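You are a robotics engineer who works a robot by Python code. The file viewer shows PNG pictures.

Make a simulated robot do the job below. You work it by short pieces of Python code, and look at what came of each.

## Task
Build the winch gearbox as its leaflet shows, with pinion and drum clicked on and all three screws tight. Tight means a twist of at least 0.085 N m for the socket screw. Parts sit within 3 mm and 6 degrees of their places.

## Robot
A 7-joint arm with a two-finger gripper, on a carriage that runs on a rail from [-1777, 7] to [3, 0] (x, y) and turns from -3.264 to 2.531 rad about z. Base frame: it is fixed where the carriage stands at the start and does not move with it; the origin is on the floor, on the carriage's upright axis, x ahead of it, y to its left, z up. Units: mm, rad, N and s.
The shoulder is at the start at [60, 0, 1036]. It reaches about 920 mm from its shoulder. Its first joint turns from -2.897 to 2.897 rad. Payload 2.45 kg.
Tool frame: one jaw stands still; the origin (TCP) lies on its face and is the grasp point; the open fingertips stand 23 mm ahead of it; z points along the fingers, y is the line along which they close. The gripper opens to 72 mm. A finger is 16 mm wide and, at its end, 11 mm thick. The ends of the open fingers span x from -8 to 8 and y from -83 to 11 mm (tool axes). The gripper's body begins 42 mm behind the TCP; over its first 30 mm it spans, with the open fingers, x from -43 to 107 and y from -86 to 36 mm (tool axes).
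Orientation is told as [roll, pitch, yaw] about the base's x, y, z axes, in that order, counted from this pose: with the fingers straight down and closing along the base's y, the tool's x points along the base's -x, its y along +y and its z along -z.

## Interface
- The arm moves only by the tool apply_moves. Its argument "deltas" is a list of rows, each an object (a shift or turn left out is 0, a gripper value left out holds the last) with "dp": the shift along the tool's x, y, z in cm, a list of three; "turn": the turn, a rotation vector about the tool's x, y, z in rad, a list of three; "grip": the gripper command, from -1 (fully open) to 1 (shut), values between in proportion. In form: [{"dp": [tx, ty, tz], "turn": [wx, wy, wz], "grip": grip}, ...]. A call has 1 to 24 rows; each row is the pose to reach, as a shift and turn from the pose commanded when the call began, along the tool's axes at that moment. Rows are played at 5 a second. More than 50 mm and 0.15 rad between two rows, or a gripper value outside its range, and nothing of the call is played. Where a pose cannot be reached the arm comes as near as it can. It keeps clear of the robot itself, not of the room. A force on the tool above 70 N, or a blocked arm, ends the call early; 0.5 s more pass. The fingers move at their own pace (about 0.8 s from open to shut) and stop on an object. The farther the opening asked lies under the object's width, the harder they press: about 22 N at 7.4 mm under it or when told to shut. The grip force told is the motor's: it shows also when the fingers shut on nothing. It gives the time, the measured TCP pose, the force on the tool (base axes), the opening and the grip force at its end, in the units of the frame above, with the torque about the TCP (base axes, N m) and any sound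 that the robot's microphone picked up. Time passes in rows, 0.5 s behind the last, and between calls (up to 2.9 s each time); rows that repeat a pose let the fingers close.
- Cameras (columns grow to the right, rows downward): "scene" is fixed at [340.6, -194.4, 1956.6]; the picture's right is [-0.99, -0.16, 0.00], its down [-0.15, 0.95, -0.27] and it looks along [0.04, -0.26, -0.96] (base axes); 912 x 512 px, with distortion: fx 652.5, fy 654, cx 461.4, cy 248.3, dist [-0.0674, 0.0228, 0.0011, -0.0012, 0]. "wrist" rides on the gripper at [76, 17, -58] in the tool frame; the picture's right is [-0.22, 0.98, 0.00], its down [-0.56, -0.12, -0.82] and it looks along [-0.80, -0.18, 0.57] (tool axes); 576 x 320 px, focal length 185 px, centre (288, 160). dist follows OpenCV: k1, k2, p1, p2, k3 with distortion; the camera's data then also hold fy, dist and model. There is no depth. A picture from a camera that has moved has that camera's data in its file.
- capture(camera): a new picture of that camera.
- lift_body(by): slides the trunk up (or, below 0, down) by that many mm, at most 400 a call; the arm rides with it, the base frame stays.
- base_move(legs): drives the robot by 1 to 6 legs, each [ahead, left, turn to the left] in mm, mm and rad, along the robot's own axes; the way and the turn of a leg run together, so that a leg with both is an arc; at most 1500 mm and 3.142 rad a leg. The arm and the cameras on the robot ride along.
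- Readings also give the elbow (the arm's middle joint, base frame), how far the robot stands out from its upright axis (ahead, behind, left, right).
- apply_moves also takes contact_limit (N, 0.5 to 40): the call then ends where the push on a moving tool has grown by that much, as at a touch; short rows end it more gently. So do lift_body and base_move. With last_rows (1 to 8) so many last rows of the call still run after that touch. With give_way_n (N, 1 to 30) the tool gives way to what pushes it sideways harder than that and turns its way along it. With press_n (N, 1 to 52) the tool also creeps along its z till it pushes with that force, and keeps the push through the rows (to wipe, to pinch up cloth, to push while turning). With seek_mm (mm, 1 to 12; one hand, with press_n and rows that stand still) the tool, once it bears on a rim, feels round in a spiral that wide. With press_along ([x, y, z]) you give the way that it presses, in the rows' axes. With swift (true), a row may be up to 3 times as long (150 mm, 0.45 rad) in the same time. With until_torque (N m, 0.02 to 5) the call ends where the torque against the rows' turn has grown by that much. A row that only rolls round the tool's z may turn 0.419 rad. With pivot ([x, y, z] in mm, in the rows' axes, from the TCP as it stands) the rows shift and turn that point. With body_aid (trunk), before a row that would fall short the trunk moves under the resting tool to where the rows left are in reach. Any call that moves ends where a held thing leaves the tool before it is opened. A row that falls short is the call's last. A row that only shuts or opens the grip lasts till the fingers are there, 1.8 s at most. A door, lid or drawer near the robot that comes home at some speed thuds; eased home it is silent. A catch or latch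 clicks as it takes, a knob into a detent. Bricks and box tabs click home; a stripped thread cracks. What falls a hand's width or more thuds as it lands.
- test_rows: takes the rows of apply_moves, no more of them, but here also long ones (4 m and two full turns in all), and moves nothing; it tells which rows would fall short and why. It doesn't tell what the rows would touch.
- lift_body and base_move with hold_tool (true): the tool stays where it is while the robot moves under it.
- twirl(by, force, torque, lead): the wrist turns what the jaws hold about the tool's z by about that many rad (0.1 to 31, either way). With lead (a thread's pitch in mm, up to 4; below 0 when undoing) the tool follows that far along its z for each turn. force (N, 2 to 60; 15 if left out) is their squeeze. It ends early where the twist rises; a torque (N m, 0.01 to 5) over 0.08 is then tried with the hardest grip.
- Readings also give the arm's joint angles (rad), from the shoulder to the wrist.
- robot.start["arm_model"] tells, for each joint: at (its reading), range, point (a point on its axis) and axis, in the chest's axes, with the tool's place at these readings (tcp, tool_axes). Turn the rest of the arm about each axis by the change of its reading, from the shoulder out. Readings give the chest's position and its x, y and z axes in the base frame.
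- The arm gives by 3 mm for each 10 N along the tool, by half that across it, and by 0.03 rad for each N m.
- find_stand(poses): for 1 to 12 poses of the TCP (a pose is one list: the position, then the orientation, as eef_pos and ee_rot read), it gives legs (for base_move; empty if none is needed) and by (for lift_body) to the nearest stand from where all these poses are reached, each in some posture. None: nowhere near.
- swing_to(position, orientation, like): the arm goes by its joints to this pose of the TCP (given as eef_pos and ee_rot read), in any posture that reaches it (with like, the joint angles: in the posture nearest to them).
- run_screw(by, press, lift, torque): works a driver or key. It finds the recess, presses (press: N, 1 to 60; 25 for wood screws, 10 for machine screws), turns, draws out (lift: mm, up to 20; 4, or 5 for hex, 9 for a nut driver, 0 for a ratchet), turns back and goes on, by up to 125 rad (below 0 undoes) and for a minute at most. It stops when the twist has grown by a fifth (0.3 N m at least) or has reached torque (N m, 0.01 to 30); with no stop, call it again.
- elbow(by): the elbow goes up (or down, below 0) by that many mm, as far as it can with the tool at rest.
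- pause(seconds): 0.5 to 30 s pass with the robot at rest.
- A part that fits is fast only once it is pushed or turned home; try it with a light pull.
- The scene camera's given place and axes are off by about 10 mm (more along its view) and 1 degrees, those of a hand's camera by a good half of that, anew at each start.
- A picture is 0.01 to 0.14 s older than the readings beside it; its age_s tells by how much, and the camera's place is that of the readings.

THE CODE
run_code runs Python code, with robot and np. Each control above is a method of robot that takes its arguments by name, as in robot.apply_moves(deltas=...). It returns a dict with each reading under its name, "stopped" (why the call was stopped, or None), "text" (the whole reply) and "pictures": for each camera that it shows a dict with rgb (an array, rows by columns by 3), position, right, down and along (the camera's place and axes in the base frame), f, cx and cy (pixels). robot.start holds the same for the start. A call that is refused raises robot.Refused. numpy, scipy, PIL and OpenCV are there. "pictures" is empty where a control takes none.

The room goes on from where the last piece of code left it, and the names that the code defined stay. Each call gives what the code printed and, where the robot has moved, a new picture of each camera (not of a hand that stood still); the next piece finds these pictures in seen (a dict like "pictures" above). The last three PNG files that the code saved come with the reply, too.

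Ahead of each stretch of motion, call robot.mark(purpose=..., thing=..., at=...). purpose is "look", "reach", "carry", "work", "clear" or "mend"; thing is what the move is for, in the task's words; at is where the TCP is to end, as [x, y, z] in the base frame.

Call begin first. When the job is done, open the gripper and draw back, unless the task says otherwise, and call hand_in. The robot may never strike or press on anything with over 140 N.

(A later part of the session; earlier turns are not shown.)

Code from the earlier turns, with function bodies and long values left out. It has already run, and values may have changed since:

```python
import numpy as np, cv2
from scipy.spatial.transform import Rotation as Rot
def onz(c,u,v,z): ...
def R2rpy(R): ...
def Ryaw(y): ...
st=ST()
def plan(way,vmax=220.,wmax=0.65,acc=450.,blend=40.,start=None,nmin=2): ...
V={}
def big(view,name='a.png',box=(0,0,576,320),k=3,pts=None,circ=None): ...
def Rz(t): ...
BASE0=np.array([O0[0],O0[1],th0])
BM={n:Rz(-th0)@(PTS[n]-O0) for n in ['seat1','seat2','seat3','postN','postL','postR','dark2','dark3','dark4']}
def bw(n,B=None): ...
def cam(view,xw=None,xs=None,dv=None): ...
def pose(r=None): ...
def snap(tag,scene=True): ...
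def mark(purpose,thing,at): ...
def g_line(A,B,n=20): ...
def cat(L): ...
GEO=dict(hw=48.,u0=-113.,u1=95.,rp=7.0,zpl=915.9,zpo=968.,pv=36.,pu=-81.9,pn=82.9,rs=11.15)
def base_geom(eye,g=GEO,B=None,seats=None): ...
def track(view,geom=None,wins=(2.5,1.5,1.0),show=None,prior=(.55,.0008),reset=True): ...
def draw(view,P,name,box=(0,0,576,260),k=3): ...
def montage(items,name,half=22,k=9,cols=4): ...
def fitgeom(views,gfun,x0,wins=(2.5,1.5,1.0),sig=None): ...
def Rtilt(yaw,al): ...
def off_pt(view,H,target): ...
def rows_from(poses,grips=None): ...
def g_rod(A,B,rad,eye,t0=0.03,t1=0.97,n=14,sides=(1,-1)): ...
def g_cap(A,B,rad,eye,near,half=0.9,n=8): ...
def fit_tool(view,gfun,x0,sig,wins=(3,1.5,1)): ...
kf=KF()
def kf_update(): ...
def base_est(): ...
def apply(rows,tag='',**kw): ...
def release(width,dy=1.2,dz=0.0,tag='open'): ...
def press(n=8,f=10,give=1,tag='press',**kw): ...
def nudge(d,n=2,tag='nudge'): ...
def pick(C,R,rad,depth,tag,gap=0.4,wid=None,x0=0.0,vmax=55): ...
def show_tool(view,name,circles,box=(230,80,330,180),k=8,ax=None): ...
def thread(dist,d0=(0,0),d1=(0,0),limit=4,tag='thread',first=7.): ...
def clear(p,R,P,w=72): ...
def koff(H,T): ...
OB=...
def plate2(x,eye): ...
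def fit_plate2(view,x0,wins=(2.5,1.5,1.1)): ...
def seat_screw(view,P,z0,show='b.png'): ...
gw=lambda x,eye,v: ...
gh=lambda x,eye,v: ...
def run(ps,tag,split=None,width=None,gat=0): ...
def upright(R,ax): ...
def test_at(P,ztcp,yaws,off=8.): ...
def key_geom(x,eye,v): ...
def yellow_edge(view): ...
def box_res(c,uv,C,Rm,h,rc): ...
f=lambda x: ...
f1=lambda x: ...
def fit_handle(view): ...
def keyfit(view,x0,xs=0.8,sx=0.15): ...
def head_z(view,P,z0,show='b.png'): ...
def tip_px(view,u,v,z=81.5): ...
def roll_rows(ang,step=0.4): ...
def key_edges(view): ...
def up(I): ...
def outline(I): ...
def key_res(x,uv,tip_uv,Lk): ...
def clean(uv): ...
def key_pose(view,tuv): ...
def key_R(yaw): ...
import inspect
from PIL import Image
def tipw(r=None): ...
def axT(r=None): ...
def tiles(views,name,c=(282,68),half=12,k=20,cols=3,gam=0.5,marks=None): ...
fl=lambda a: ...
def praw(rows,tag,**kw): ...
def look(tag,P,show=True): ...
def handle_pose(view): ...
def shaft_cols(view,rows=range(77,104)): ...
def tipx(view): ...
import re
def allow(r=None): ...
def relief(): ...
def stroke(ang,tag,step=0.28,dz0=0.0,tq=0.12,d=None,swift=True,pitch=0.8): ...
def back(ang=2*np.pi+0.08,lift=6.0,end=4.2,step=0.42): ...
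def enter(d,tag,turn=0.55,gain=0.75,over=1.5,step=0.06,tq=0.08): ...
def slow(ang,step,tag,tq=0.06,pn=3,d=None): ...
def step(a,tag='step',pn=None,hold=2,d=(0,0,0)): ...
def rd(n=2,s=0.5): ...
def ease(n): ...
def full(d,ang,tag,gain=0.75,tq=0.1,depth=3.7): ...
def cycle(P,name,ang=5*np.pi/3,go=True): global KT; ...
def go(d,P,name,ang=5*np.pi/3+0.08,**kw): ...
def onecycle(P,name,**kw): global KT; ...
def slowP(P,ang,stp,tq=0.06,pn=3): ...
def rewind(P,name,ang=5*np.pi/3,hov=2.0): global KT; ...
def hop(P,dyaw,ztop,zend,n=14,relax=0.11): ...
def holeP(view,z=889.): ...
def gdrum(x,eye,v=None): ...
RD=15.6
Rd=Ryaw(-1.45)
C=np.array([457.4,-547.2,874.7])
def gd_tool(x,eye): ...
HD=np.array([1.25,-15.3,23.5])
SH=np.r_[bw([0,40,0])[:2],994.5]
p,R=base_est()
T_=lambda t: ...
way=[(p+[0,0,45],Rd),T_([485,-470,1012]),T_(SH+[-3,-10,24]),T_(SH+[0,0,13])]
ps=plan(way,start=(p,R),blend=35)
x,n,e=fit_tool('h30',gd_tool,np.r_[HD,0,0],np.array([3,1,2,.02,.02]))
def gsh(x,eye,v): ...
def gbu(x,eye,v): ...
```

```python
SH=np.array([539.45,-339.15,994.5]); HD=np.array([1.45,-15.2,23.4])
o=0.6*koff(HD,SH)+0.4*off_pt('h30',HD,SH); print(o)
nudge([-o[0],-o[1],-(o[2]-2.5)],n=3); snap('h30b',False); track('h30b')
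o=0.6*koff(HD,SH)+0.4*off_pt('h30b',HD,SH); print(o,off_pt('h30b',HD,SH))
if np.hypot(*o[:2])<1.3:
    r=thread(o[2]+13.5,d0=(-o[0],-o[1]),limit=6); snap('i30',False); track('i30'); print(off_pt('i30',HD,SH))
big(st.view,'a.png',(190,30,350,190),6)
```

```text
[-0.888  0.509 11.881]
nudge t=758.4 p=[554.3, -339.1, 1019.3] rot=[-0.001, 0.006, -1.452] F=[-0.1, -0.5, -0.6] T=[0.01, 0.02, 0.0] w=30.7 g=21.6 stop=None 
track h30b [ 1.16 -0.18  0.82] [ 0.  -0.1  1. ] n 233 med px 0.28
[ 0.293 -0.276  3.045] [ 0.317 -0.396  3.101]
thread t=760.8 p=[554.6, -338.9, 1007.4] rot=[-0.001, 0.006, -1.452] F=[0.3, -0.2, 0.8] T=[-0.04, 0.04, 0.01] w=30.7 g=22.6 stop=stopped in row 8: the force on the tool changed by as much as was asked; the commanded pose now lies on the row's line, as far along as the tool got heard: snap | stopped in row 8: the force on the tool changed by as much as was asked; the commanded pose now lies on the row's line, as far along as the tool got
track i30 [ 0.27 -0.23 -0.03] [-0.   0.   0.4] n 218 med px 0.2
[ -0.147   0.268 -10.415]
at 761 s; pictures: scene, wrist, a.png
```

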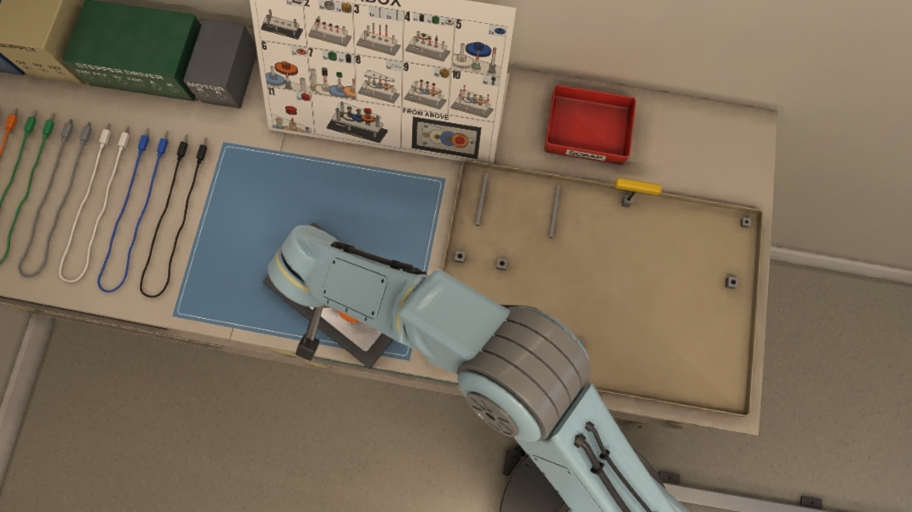

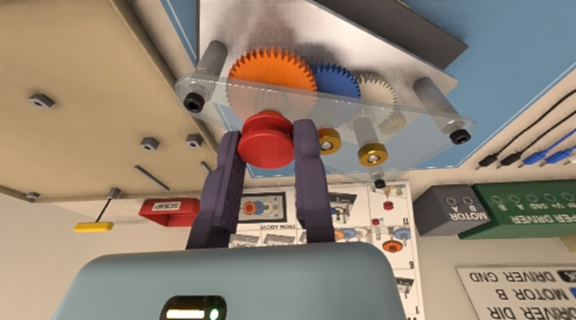

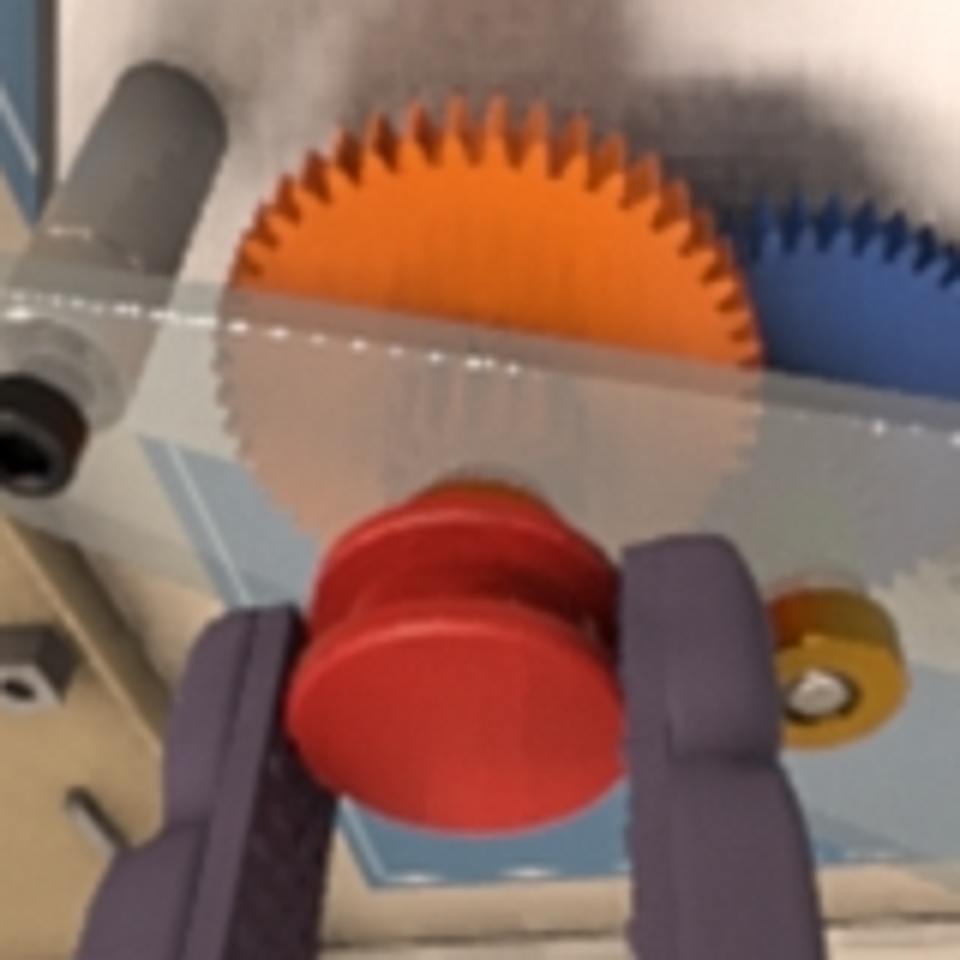

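```python
mark('work','drum',pose()[0]-[0,0,1])
r=press(7,18,give=0); snap('j30',False); track('j30')
x,n,e=fit_tool('j30',gd_tool,np.r_[HD,0,0],np.array([3,1,2,.02,.02])); print(x.round(3),n,e)
print(off_pt('j30',HD,SH),off_pt('j30',x[:3],SH)); print(r['text'])
```

```text
press t=762.4 p=[554.7, -338.8, 1007.2] rot=[-0.003, 0.002, -1.453] F=[-0.1, -0.7, 17.2] T=[-0.01, 0.27, -0.01] w=30.7 g=22.0 stop=None mean force: [0.48, -0.02, 15.74]
track j30 [ 0.18  0.21 -0.15] [0.1 0.1 0.6] n 218 med px 0.21
[  1.745 -15.04   23.218   0.001  -0.   ] 45 0.1
[ -0.049   0.378 -10.583] [  0.075   0.69  -10.401]
time: 762.4
eef_pos: [554.7, -338.8, 1007.2]
ee_rot: [-0.003, 0.002, -1.453]
contact_force: [-0.1, -0.7, 17.2]
mean force: [0.48, -0.02, 15.74]
torque: [-0.01, 0.27, -0.01]
width: 30.7
grip_force: 22.0
joint angles: [0.173, 0.817, 0.353, 1.456, -0.616, 1.089, 0.85]
elbow: [292.3, -244.1, 1354.9]
joints allow a turn about the tool's z of: [4.189, -4.189]
trunk travel left (down, up): [-586.0, 4.0]
robot x, y, heading: [-0.7, 2.3, -0.584]
stands out: [707.0, 1733.0, 223.0, 1183.0]
chest position: [-2.2, -0.2, 1102.8]
chest axes: [[0.8369, -0.5473, 0.0009], [0.5473, 0.8369, 0.0], [-0.0008, 0.0005, 1.0]]
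at 762 s; pictures: scene, wrist
```

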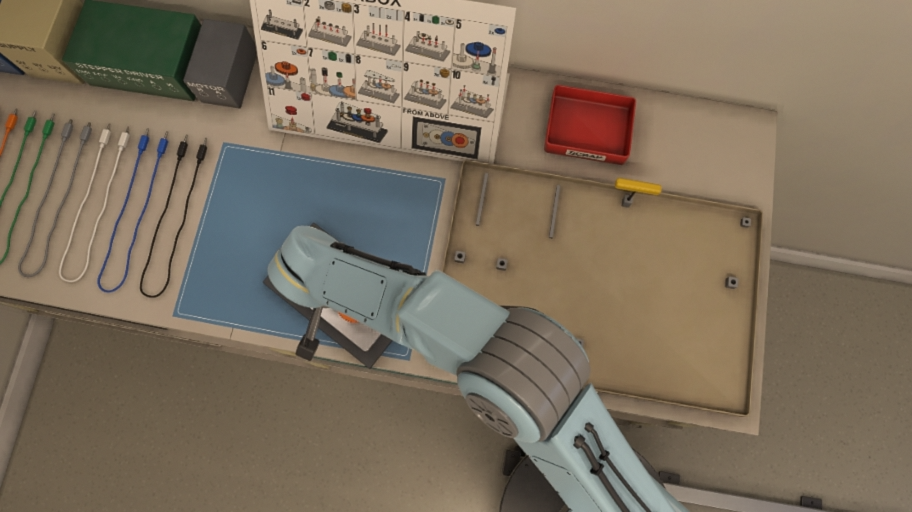

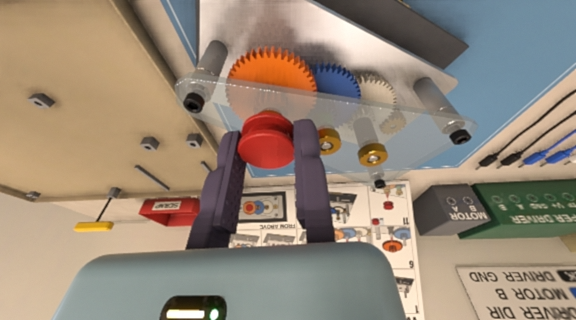

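```python
rows=[{'dp':[0,0,-z/10]} for z in (2.5,4.5,5.8,6.6,6.6,6.6)]
r=apply(rows,'pull'); snap('k30',False); track('k30')
x,n,e=fit_tool('k30',gd_tool,np.r_[HD,0,0],np.array([3,1,2,.02,.02])); print(x.round(3),n,e)
print(off_pt('k30',HD,SH),off_pt('k30',x[:3],SH))
tiles(['i30','j30','k30'],'a.png',c=(270,112),half=30,k=8,cols=3,gam=0.7)
```

```text
pull t=763.7 p=[554.7, -338.8, 1007.3] rot=[-0.003, 0.004, -1.453] F=[-0.8, 0.4, 5.6] T=[0.0, 0.07, -0.01] w=30.7 g=21.9 stop=None mean force: [-0.38, -0.09, 4.28]
track k30 [ 0.22  0.44 -0.11] [0.2 0.1 0.7] n 222 med px 0.23
[  1.757 -15.053  23.204   0.001  -0.004] 44 0.1
[ -0.005   0.386 -10.409] [  0.106   0.708 -10.212]
at 764 s; pictures: scene, wrist, a.png
```

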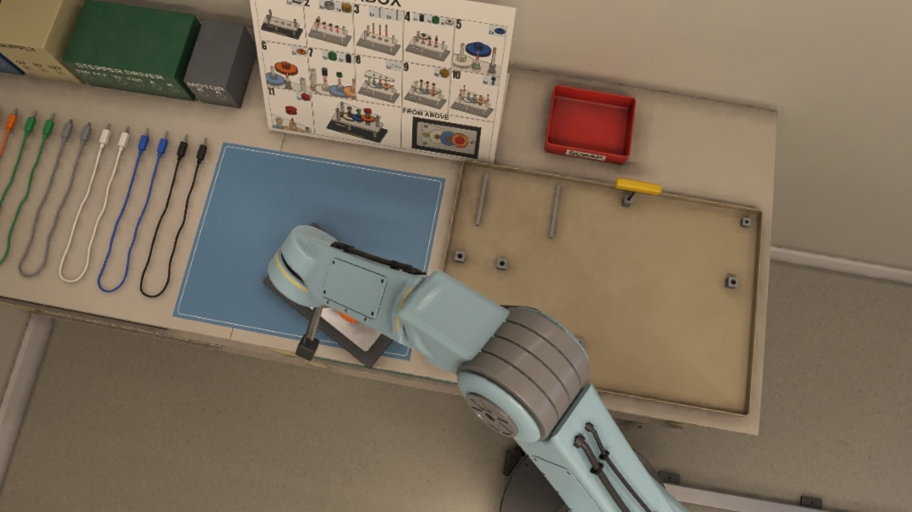

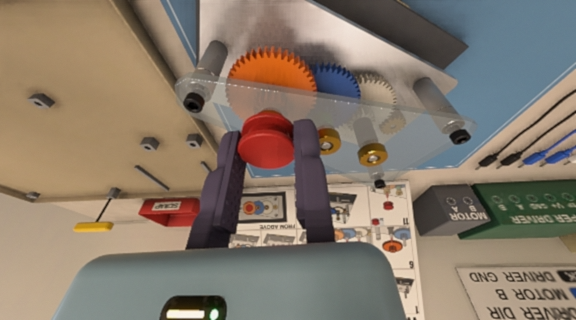

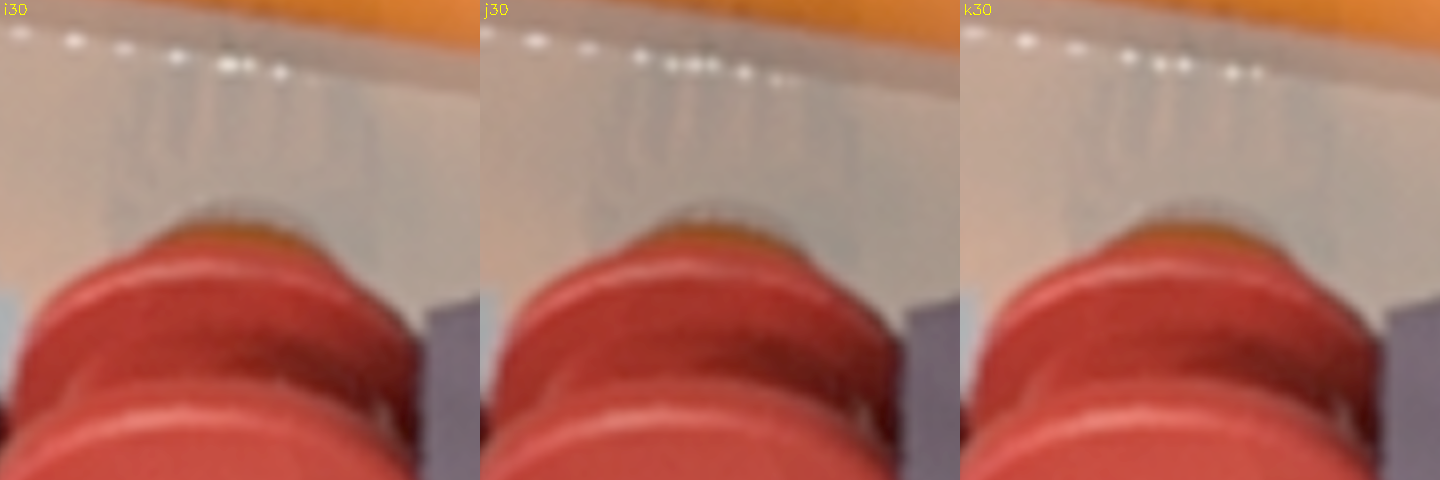

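```python
rows=[{'dp':[0,0,-z/10]} for z in (2.0,3.4,4.2,4.2,4.2)]
r=apply(rows,'pull'); snap('l30',False); track('l30')
x,n,e=fit_tool('l30',gd_tool,np.r_[HD,0,0],np.array([3,1,2,.02,.02])); print(x.round(3),n,e)
print(off_pt('l30',HD,SH),off_pt('l30',x[:3],SH))
tiles(['j30','k30','l30'],'a.png',c=(270,100),half=48,k=5,cols=3,gam=0.7)
```

```text
pull t=764.8 p=[554.0, -339.8, 1012.3] rot=[0.001, 0.004, -1.451] F=[1.9, -1.6, -0.7] T=[-0.02, -0.08, 0.01] w=30.7 g=21.3 stop=None mean force: [1.67, -0.78, -0.53]
track l30 [ 0.03 -0.18 -0.21] [-0.1  0.   0.3] n 211 med px 0.21
[  1.821 -15.008  23.159   0.001  -0.007] 46 0.12
[-0.555 -0.018 -7.128] [-0.409  0.372 -6.886]
at 765 s; pictures: scene, wrist, a.png
```

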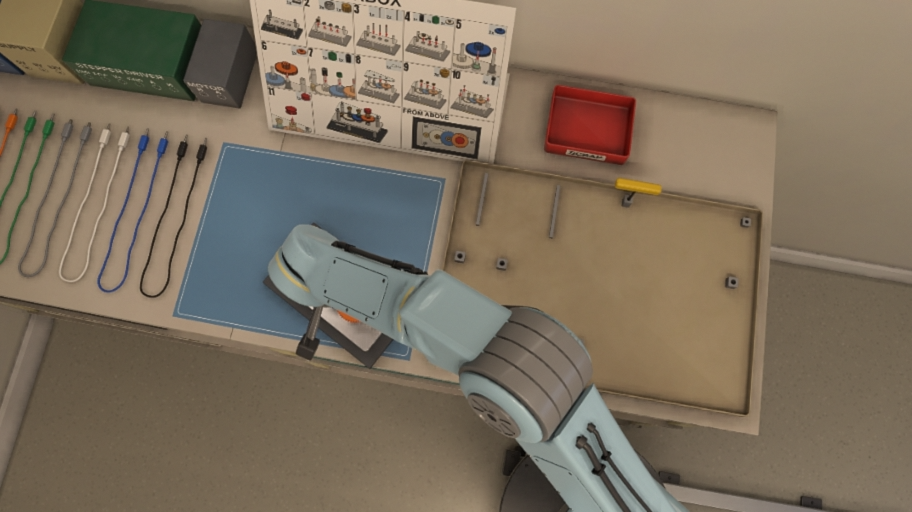

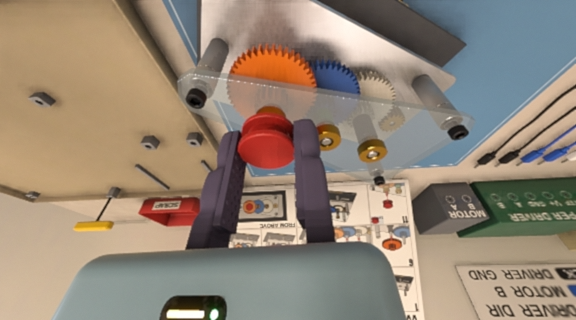

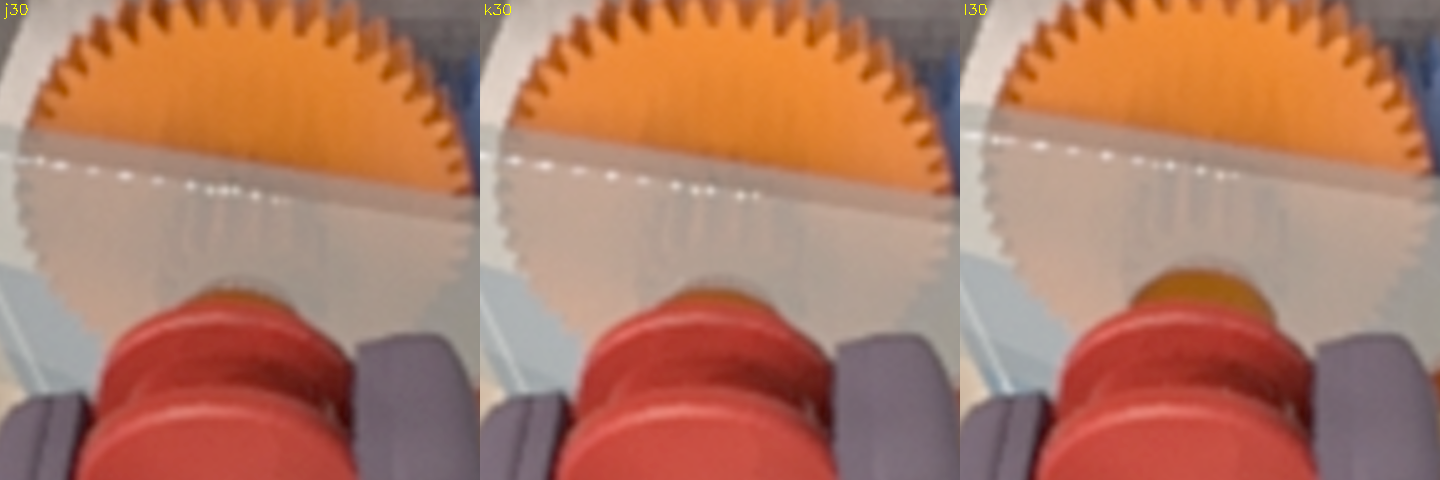

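```python
kf_update(); t=kf.R.T@np.array([0.25,-0.1,0])/10
rows=[{'dp':[float(t[0]),float(t[1]),z/10]} for z in (0.8,1.6,2.4,3.2,4.0,5.0,6.0,7.0,8.0,8.0,8.0)]
r=apply(rows,'down'); snap('m30',False); track('m30')
x,n,e=fit_tool('m30',gd_tool,np.r_[HD,0,0],np.array([3,1,2,.02,.02])); print(x.round(3),n,e)
print(off_pt('m30',HD,SH),off_pt('m30',x[:3],SH)); print(r['text'][:400])
```

```text
down t=767.1 p=[555.6, -337.9, 1007.4] rot=[-0.005, 0.002, -1.451] F=[1.5, -1.0, 14.8] T=[-0.03, 0.2, -0.01] w=30.7 g=21.3 stop=None mean force: [-0.04, 0.12, 14.82]
track m30 [-0.3  -0.16 -0.35] [-0.   0.2  0.3] n 220 med px 0.2
[  1.796 -15.062  23.183  -0.     -0.006] 45 0.12
[ -0.277   0.154 -10.434] [ -0.18    0.514 -10.217]
time: 767.1
eef_pos: [555.6, -337.9, 1007.4]
ee_rot: [-0.005, 0.002, -1.451]
contact_force: [1.5, -1.0, 14.8]
mean force: [-0.04, 0.12, 14.82]
torque: [-0.03, 0.2, -0.01]
width: 30.7
grip_force: 21.3
joint angles: [0.173, 0.817, 0.349, 1.456, -0.611, 1.087, 0.846]
elbow: [294.9, -239.5, 1355.0]
joints allow a turn about the tool's z of: [4.189, -4.189]
trunk travel left (down, up): [-586.0, 4.0]
r
at 767 s; pictures: scene, wrist
```

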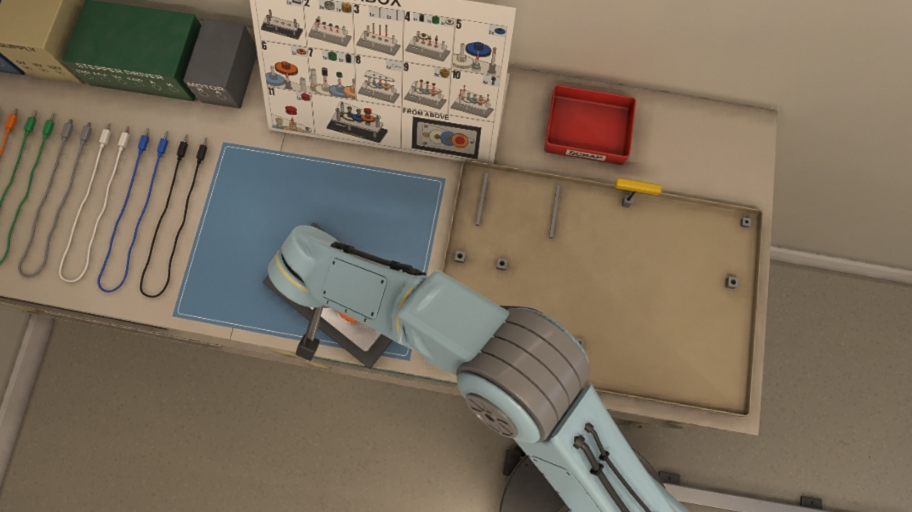

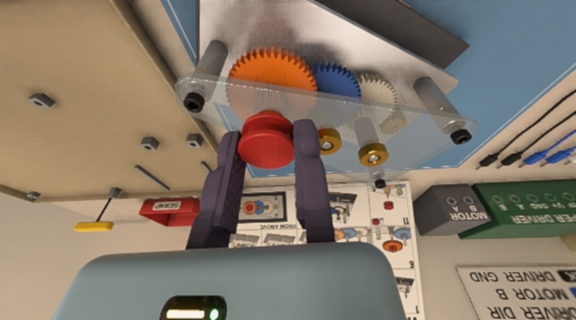

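```python
def wt(s):
    r=robot.pause(seconds=s); st.r=r; m=re.search(r'mean force: \[([-\d., ]+)\]',r['text']); f=np.array([float(q) for q in m[1].split(',')]); print('mean',f,[l for l in r['text'].split('\n') if 'heard' in l]); return f
rows=[{'dp':[0,0,-z/10]} for z in (3,5.5,7,8)]
r=apply(rows,'pull'); W1=wt(5); snap('o30',False); track('o30'); print(off_pt('o30',HD,SH))
```

```text
pull t=768.1 p=[554.2, -340.1, 1009.1] rot=[-0.001, 0.005, -1.452] F=[-0.3, 0.0, -0.2] T=[0.01, -0.01, -0.03] w=30.7 g=21.7 stop=None 
mean [ 0.04  0.03 -0.39] []
track o30 [0.02 0.17 0.27] [ 0.  -0.   0.5] n 218 med px 0.28
[-0.238  0.005 -8.671]
at 773 s; pictures: scene, wrist
```

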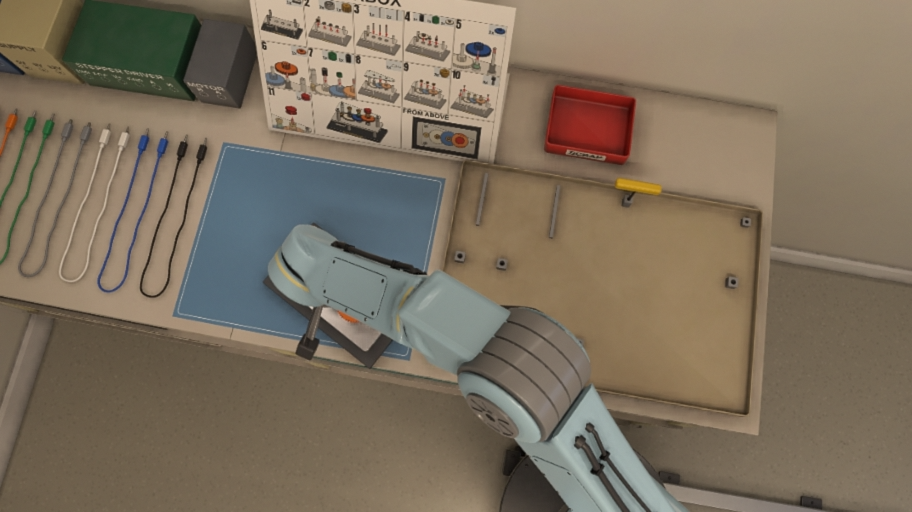

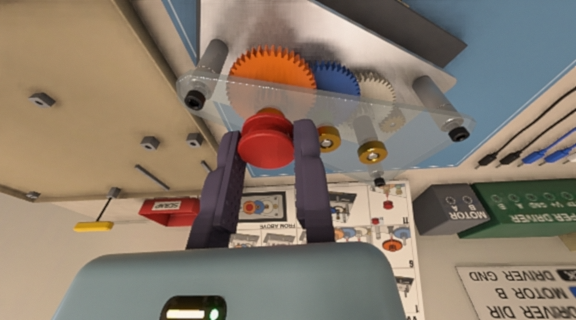

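```python
r=apply([{'dp':[0,0,z/10]} for z in (1.2,2.4,3.4)],'down')
mark('clear','drum',pose()[0]+[2,0,35])
release(38,dy=2.0,dz=1.6); W0=wt(5); print('weight',W0-W1); snap('q30',False); track('q30')
x,n,e=fitgeom(['q30'],gdrum,[SH[0],SH[1],998.9,15.6,984],sig=[3,3,2,0.1,2],wins=(3,1.5,1.0)); print(x.round(2),n,e)
big('q30','a.png',(190,30,350,190),6)
```

```text
down t=774.1 p=[554.4, -338.3, 1007.1] rot=[-0.004, 0.007, -1.451] F=[-0.4, 1.4, 2.3] T=[0.1, 0.07, -0.01] w=30.7 g=22.2 stop=None 
open t=775.1 p=[555.9, -337.7, 1008.2] rot=[-0.002, -0.002, -1.453] F=[0.4, 0.0, -0.6] T=[-0.01, 0.01, 0.01] w=37.6 g=0.0 stop=None 
mean [-0.14 -0.02 -0.02] []
weight [-0.18 -0.05  0.37]
track q30 [ 0.23 -0.57  0.11] [-0.1  0.1  0.6] n 222 med px 0.23
[ 539.11 -339.8   998.53   15.58  982.75] 31 0.1
at 780 s; pictures: scene, wrist, a.png
```

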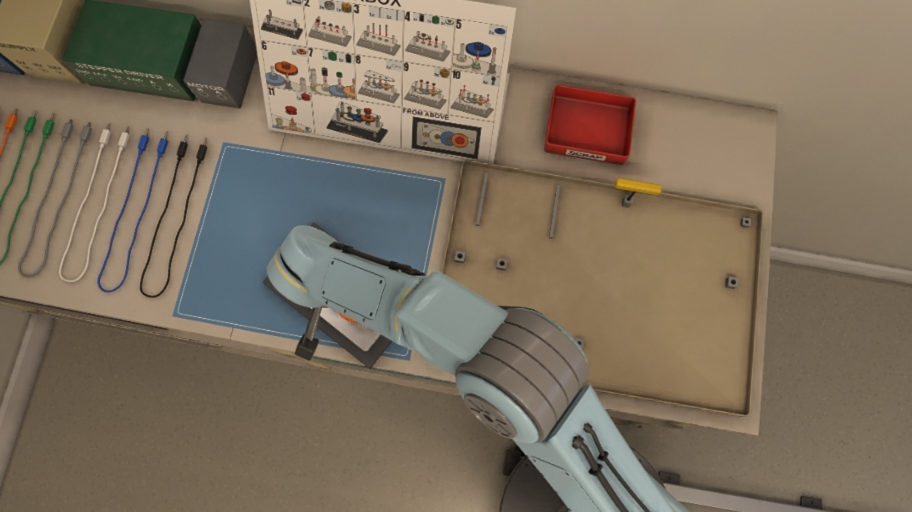

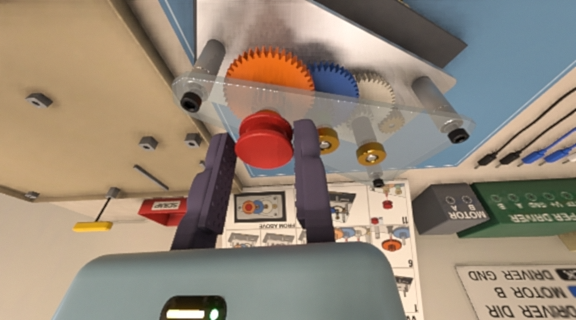

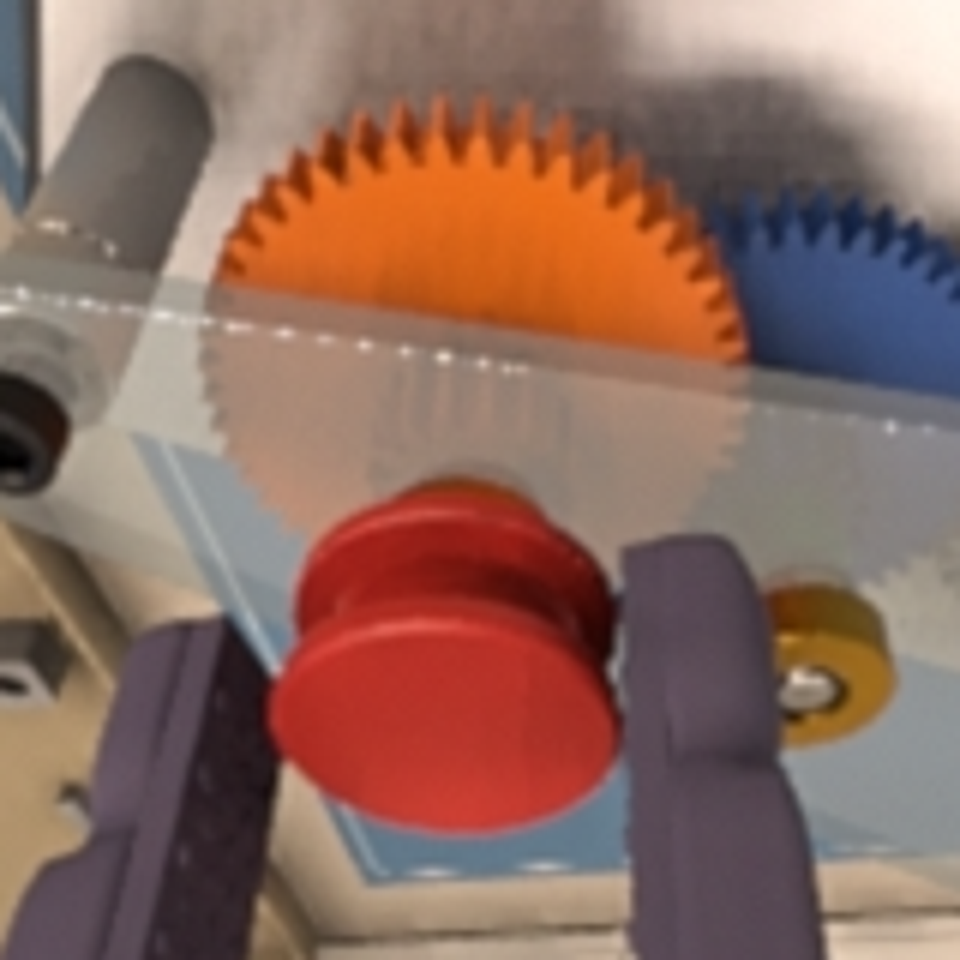

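```python
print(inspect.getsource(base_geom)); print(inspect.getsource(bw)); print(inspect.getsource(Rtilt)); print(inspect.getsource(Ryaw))
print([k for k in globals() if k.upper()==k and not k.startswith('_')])
print(BASE0 if 'BASE0' in globals() else None, st.B)
Image.fromarray(robot.start['pictures']['scene']['rgb']).resize((1824,1024),Image.BICUBIC).crop((200,200,1100,850)).save('a.png')
Image.fromarray(V['p30']['s']['rgb']).resize((1824,1024),Image.BICUBIC).crop((200,200,1100,850)).save('b.png')
big('K4','c.png',(340,150,540,290),6)
```

```text
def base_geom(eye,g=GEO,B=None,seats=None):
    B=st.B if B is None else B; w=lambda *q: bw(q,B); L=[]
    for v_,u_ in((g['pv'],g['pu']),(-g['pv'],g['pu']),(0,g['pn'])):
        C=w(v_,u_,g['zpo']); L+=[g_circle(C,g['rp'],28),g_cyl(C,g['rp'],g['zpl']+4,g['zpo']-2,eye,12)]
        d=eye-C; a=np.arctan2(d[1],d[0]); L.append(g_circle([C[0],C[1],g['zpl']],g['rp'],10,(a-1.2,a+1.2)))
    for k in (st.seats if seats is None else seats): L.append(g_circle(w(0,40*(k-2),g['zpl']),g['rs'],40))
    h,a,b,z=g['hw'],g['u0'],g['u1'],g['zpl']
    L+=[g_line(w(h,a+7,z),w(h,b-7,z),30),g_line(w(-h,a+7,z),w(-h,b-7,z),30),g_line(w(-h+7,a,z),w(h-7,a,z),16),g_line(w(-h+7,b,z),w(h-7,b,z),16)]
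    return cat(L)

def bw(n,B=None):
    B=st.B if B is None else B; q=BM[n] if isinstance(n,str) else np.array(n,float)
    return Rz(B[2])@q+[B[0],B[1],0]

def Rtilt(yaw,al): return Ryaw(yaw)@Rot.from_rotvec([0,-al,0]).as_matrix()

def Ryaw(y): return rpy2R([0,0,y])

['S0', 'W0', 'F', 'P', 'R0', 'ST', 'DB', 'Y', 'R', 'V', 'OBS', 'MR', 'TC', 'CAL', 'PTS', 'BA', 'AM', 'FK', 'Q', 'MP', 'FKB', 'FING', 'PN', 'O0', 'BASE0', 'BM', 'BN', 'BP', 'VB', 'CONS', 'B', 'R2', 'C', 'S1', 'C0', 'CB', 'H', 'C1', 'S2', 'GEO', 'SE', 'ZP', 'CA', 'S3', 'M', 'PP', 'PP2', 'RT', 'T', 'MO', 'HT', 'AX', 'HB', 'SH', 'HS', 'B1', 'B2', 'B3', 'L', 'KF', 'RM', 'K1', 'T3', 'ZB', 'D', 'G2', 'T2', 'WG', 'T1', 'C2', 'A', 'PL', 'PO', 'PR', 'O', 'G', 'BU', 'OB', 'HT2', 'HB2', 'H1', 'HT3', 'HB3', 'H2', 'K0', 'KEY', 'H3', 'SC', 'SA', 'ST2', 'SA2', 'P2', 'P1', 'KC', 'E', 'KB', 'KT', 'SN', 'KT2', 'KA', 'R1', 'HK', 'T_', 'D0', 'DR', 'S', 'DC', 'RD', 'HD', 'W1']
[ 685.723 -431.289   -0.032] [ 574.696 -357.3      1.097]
at 780 s; pictures: a.png, b.png, c.png
```

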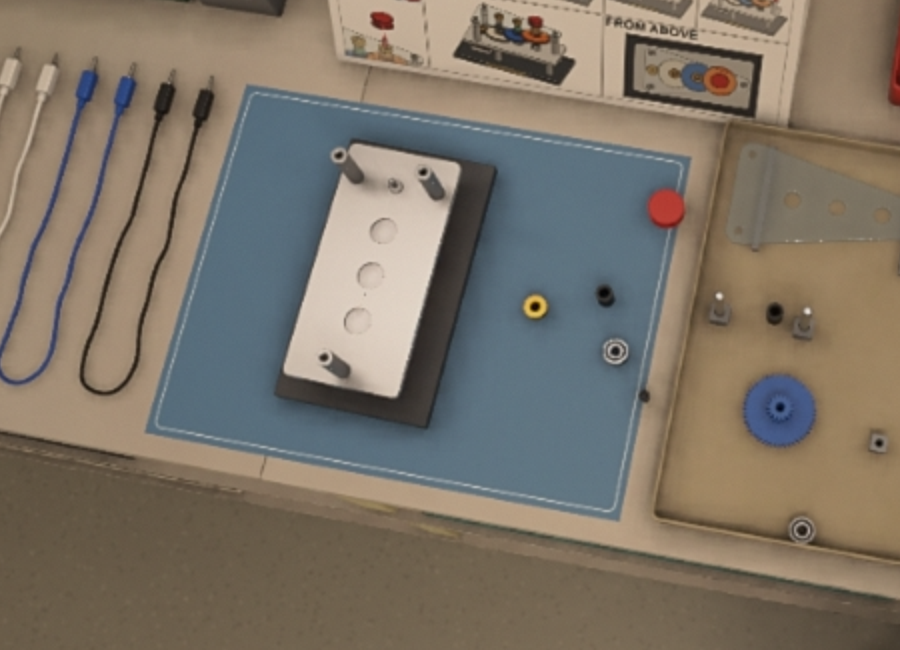

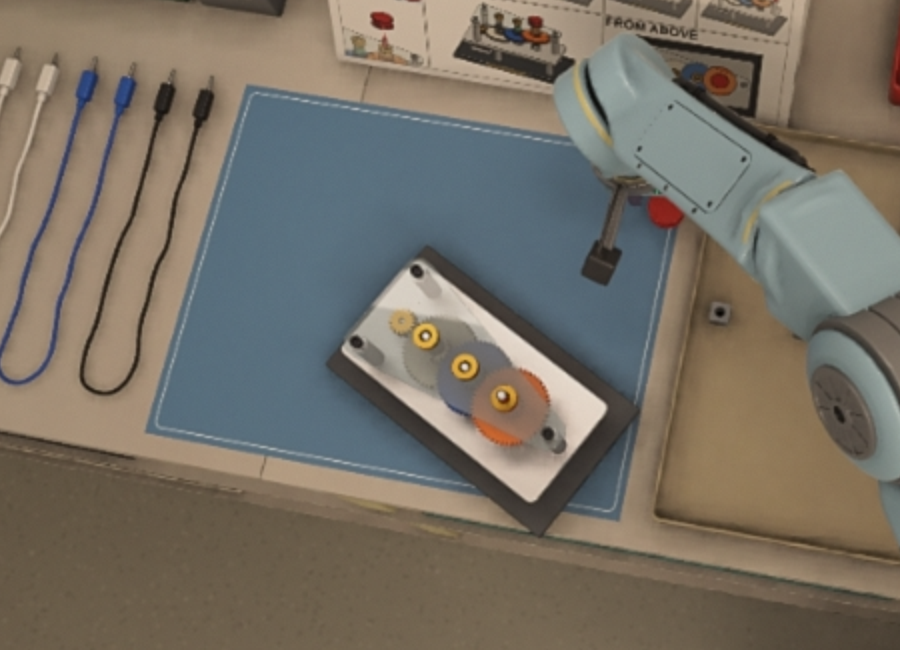

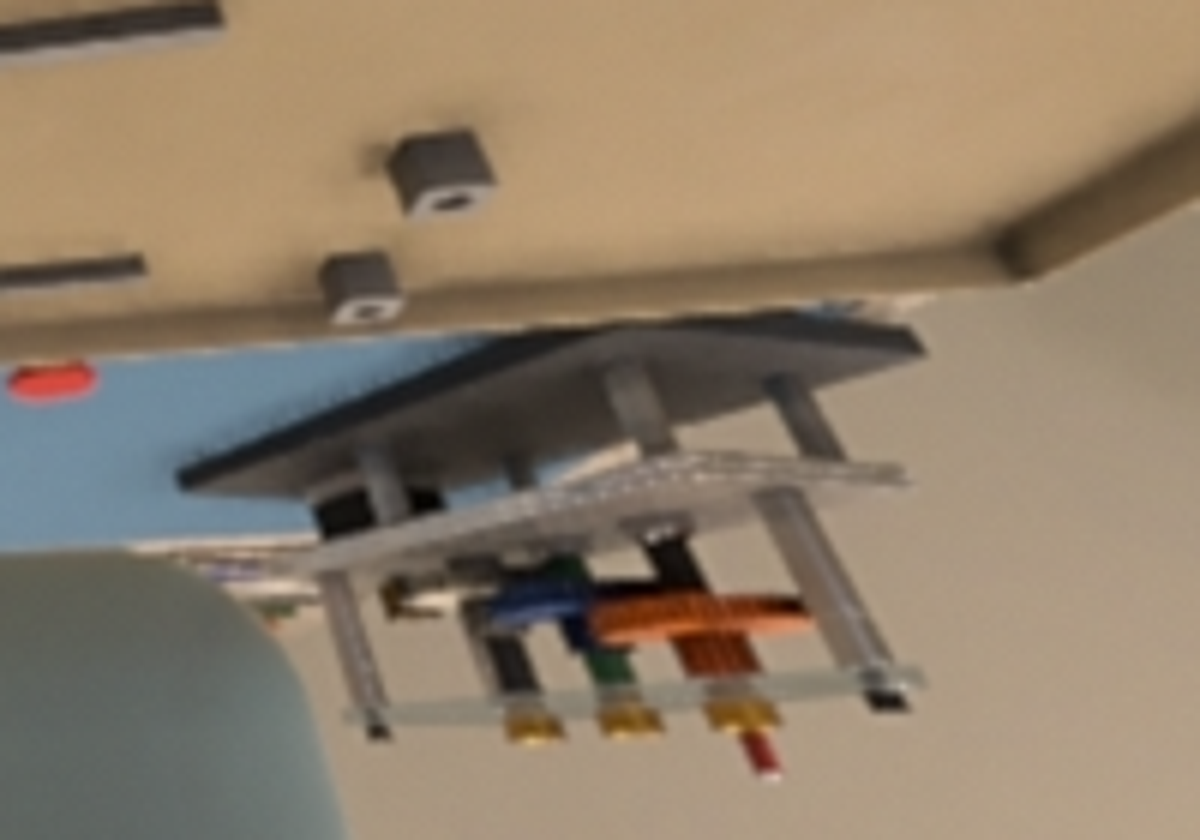

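```python
print(GEO,BM)
cS=cam('S_p30')
def tob(P,B=None):
    B=st.B if B is None else B; return Rz(-B[2])@(np.array(P)-[B[0],B[1],0])
for q in [(428,246),(327,363),(541,536),(639,410)]:
    P=onz(cS,(q[0]+200)/2-0.25,(q[1]+200)/2-0.25,872.); print(P.round(0),tob(P).round(0))
for q in [(147,431),(619,520),(690,158),(246,86)]: print('mat',onz(cS,(q[0]+200)/2-0.25,(q[1]+200)/2-0.25,860.3).round(0))
for q in [(0,433),(263,479),(600,541),(899,598)]: print('edge',onz(cS,(q[0]+200)/2-0.25,(q[1]+200)/2-0.25,860.).round(0))
def gdark(x,eye,v):
    h,a,b,z,zb=x; w=lambda *q: bw(q); L=[]
    for P,Q,n in [((h,a),(h,b),(1,0)),((-h,a),(-h,b),(-1,0)),((-h,a),(h,a),(0,-1)),((-h,b),(h,b),(0,1))]:
        P=np.array(P);Q=np.array(Q); A=w(*(P+0.05*(Q-P)),z); Bq=w(*(Q+0.05*(P-Q)),z); nw=Rz(st.B[2])@[n[0],n[1],0]
        L.append(g_line(A,Bq,20)); 
    return cat(L)
x,n,e=fitgeom(['n26','n27','n29','n33','n34','R1','R4','L4','R3','h30','S_p30'],gdark,[64,-118,118,872,860],wins=(4,2.5,1.5,1.0),sig=[5,5,5,3,1]); print(x.round(1),n,e); DK=x
draw('n33',gdark(x,None,0)[0],'a.png',(180,0,400,180),5); draw('n27',gdark(x,None,0)[0],'b.png',(40,0,360,160),4)
```

```text
{'hw': np.float64(49.953127515886536), 'u0': np.float64(-112.44067237686697), 'u1': np.float64(96.04916997051029), 'rp': np.float64(6.886199141561687), 'zpl': np.float64(915.0251525313017), 'zpo': np.float64(967.3820427084598), 'pv': np.float64(35.9930787671815), 'pu': np.float64(-82.33984331417956), 'pn': np.float64(83.1396776401184), 'rs': np.float64(11.146364729363873)} {'seat1': array([  0.   , -40.   , 915.025]), 'seat2': array([  0.   ,   0.   , 915.025]), 'seat3': array([  0.   ,  40.   , 915.025]), 'postN': array([  0.   ,  83.14 , 967.382]), 'postL': array([ 35.993, -82.34 , 967.382]), 'postR': array([-35.993, -82.34 , 967.382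]), 'dark2': array([ -66.827, -129.121,  872.803]), 'dark3': array([-67.683, 108.966, 872.335]), 'dark4': array([ 67.558, 108.838, 872.864]), 'dark1': array([  67.087, -128.873,  872.861]), 'motor': array([  0.05, -80.4 , 930.5 ])}
[ 657. -475.  872.] [ -68. -127.  872.]
[ 719. -358.  872.] [  65. -128.  872.]
[ 506. -248.  872.] [ 66. 111. 872.]
[ 447. -365.  872.] [-66. 110. 872.]
mat [ 863. -274.  860.]
mat [ 446. -273.  860.]
mat [ 446. -599.  860.]
mat [ 864. -600.  860.]
edge [ 992. -249.  860.]
edge [ 752. -253.  860.]
edge [ 459. -253.  860.]
edge [ 206. -250.  860.]
[  67.4 -111.2  119.2  874.6  860. ] 440 0.3
at 780 s; pictures: a.png, b.png
```

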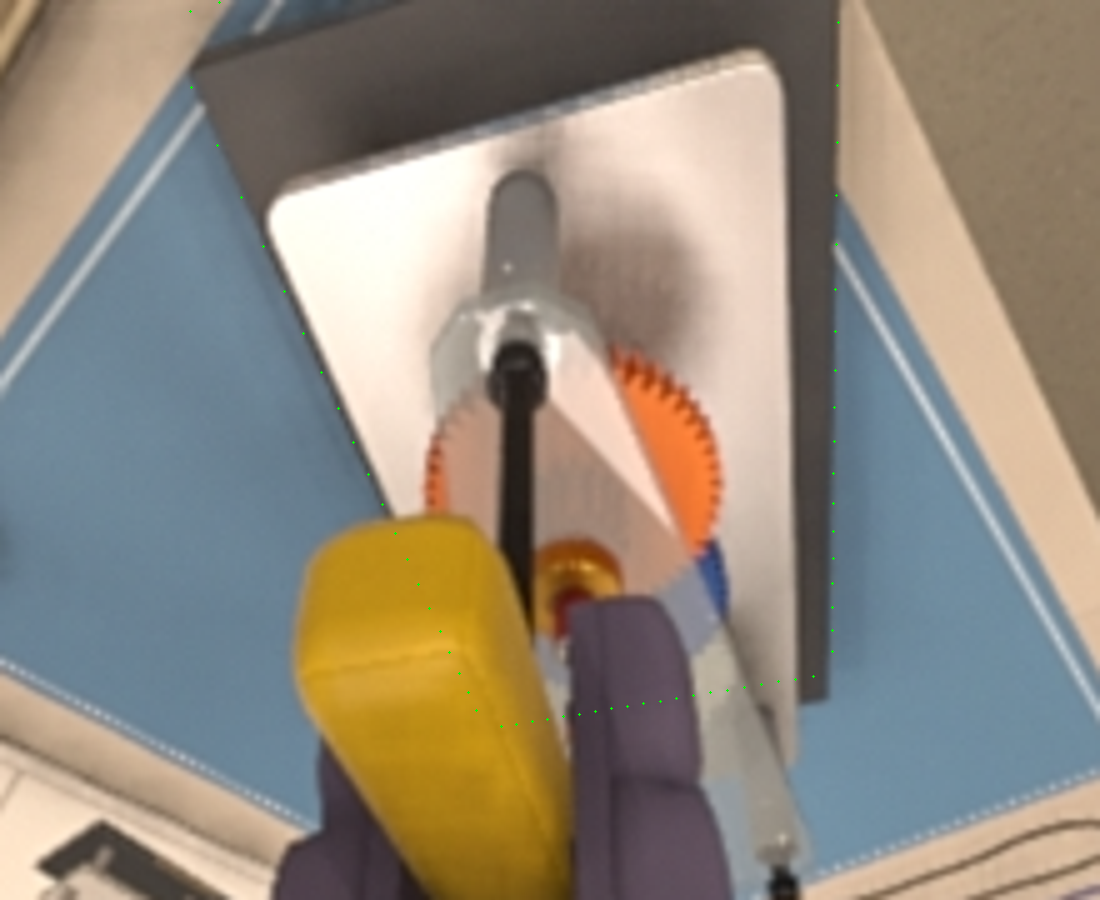

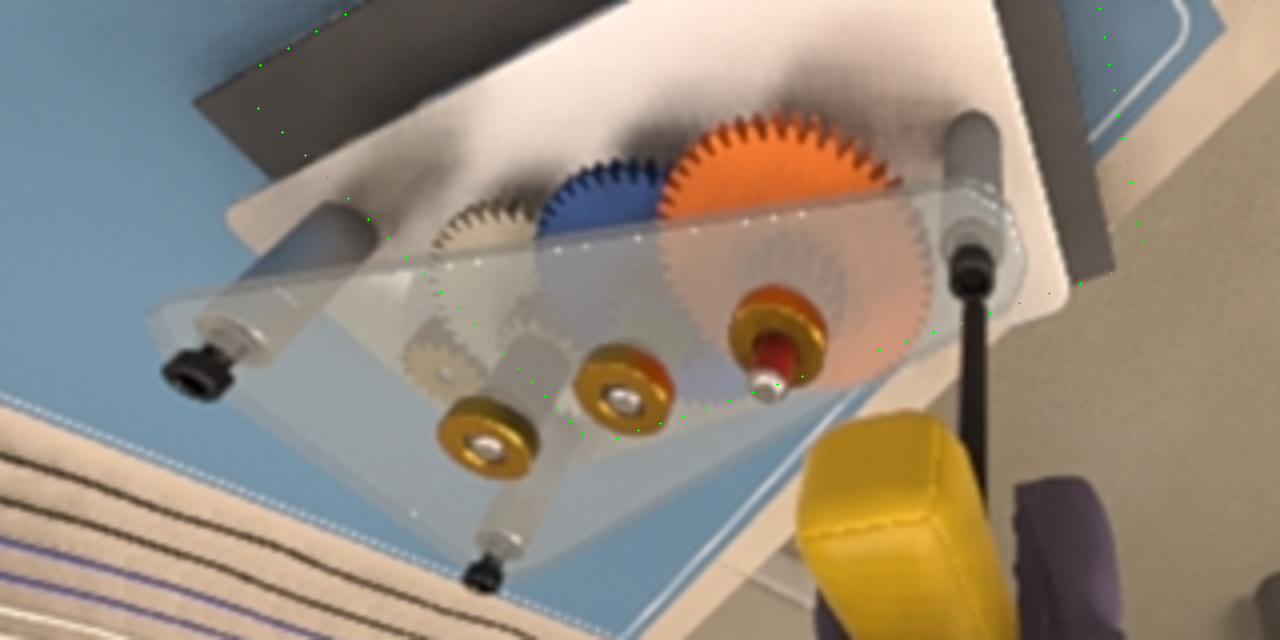

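```python
from scipy.optimize import minimize_scalar
FEET=np.array([[54,95],[-54,95],[54,-115],[-54,-115]],float)
R2d=lambda a:np.array([[np.cos(a),-np.sin(a)],[np.sin(a),np.cos(a)]])
def pstep(B,q,dq,feet=FEET,wts=None):
    Rm=R2d(B[2]); r=(feet-q)@Rm.T; pr=np.c_[-r[:,1],r[:,0]]; wts=np.ones(len(feet))/len(feet) if wts is None else wts
    n=np.linalg.norm(dq); w=minimize_scalar(lambda w:(wts*np.linalg.norm(dq/n+w*pr,axis=1)).sum(),bounds=(-.03,.03),method='bounded',options={'xatol':1e-7}).x
    v=dq/n+w*pr; F=(wts[:,None]*v/np.linalg.norm(v,axis=1)[:,None]).sum(0); Fb=Rm.T@F
    c=B[:2]+Rm@q+dq; th=B[2]+w*n; return np.r_[c-R2d(th)@q,th],np.degrees(np.arctan2(Fb[0],-Fb[1])),np.linalg.norm(F)
def simplan(B,q,sk,Ltot,n=40,**kw):
    out=[np.array(B,float)]; inf=[]
    for i in range(n):
        s=sk[0]+(sk[1]-sk[0])*min(1,i/n*2.5); b=out[-1]; dq=R2d(b[2])@[np.sin(s),-np.cos(s)]*Ltot/n
        b2,ang,F=pstep(b,q,dq,**kw); out.append(b2); inf.append((ang,F))
    return np.array(out),np.array(inf)
qc=np.array([54.,109.])
for sk in [(0.3,0.6),(0.35,0.7),(0.4,0.8),(0.4,0.7),(0.5,0.65)]:
    for Lt in (220,245):
        o,inf=simplan(st.B,qc,sk,Lt); fy=max((b[:2]+R2d(b[2])@FEET[0])[1] for b in o)
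        print(sk,Lt,o[-1].round(2),'off',np.linalg.norm(o[-1][:2]-BASE0[:2]).round(0),np.degrees(o[-1][2]-BASE0[2]).round(0),'foot y',round(fy,1),'force ang',inf[:,0].min().round(0),inf[:,0].max().round(0),inf[:,1].mean().round(2))
```

```text
(0.3, 0.6) 220 [ 692.24 -445.65    0.32] off 16.0 20.0 foot y -265.9 force ang -4.0 8.0 0.85
(0.3, 0.6) 245 [ 700.99 -460.36    0.23] off 33.0 15.0 foot y -265.9 force ang -4.0 8.0 0.85
(0.35, 0.7) 220 [ 693.08 -429.42    0.29] off 8.0 18.0 foot y -265.9 force ang -2.0 13.0 0.83
(0.35, 0.7) 245 [ 702.58 -442.61    0.2 ] off 20.0 13.0 foot y -265.9 force ang -2.0 13.0 0.83
(0.4, 0.8) 220 [ 693.5  -412.43    0.26] off 20.0 17.0 foot y -265.9 force ang -0.0 17.0 0.8
(0.4, 0.8) 245 [ 703.84 -423.97    0.17] off 20.0 12.0 foot y -265.9 force ang -0.0 17.0 0.8
(0.4, 0.7) 220 [ 692.53 -427.83    0.28] off 8.0 18.0 foot y -265.9 force ang -0.0 13.0 0.82
(0.4, 0.7) 245 [ 701.93 -440.87    0.19] off 19.0 13.0 foot y -265.9 force ang -0.0 13.0 0.82
(0.5, 0.65) 220 [ 690.67 -431.97    0.29] off 5.0 18.0 foot y -265.9 force ang 4.0 11.0 0.83
(0.5, 0.65) 245 [ 699.41 -445.39    0.19] off 20.0 13.0 foot y -265.9 force ang 4.0 11.0 0.83
at 780 s; pictures: none, as the robot has not moved
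```

```python
qc=np.array([56.,109.]); CT=np.array([0,11.3,13.0]); ZC=872.6
def pushR(th,pit=0.2,lean=0.07): return Ryaw(th-np.pi)@Rot.from_rotvec([0,-pit,0]).as_matrix()@Rot.from_rotvec([-lean,0,0]).as_matrix()
def pushP(B,gap=0.0,dz=0.0,pit=0.2):
    R=pushR(B[2],pit); c=bw([qc[0],qc[1]+gap,ZC+dz],B); return c-R@CT,R
a=np.linspace(0,2*np.pi,24,endpoint=False); ring=lambda v,u,r,z:np.c_[v+r*np.cos(a),u+r*np.sin(a),0*a+z]
ASM=np.vstack([ring(0,83,7,z) for z in range(915,968,6)]+[ring(0,83,14,z) for z in(967,973)]+[ring(0,83,5,979),ring(0,40,16,984),ring(0,40,16,999),ring(0,40,32,945),ring(0,40,32,952)]+[np.array([[s*np.interp(u,[-90,83],[50,14]),u,973] for u in range(-90,84,6) for s in(-1,1)])]+[np.array([[v,96,z] for v in range(-50,51,4) for z in(909,915)]),np.array([[50,u,915] for u in range(-110,97,5)])])
asm=lambda B:np.array([bw(q,B) for q in ASM])
o,inf=simplan(st.B,qc,(0.4,0.78),240,n=30); print(o[-1])
p1,R1=pushP(st.B); print(p1,R2rpy(R1),R1[:,2],clear(p1,R1,asm(st.B),0))
print('lowest',min((p1+R1@[x_,y_,23])[2] for x_ in(-8,8) for y_ in(-11,11)),'body low',min((p1+R1@[x_,y_,-42])[2] for x_ in(-43,107) for y_ in(-86,36)))
PS=[pushP(b) for b in o[::3]]
print(robot.test_rows(deltas=rows_from([(p1+[0,0,120],R1)]+PS))['text'])
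```

```text
[ 700.296 -423.338    0.19 ]
[ 493.528 -250.017  884.535] [ 0.07  -0.2   -2.045] [-0.028 -0.208 -0.978] {'body': np.float64(15.6), 'back': np.float64(17.9), 'fing': np.float64(12.4)}
lowest 859.7053465743653 body low 898.4442499756838
would fall short: row 12 (row 12: the arm is stretched; short by 22.0 mm and 0.087 rad; no clear posture reaches the last pose from here; it does with the tool turned by [0.105, -0.506, 0.035] rad about the base axes; with body_aid the robot looks for a place from which the rows are in reach)
at 780 s; pictures: scene, wrist
```

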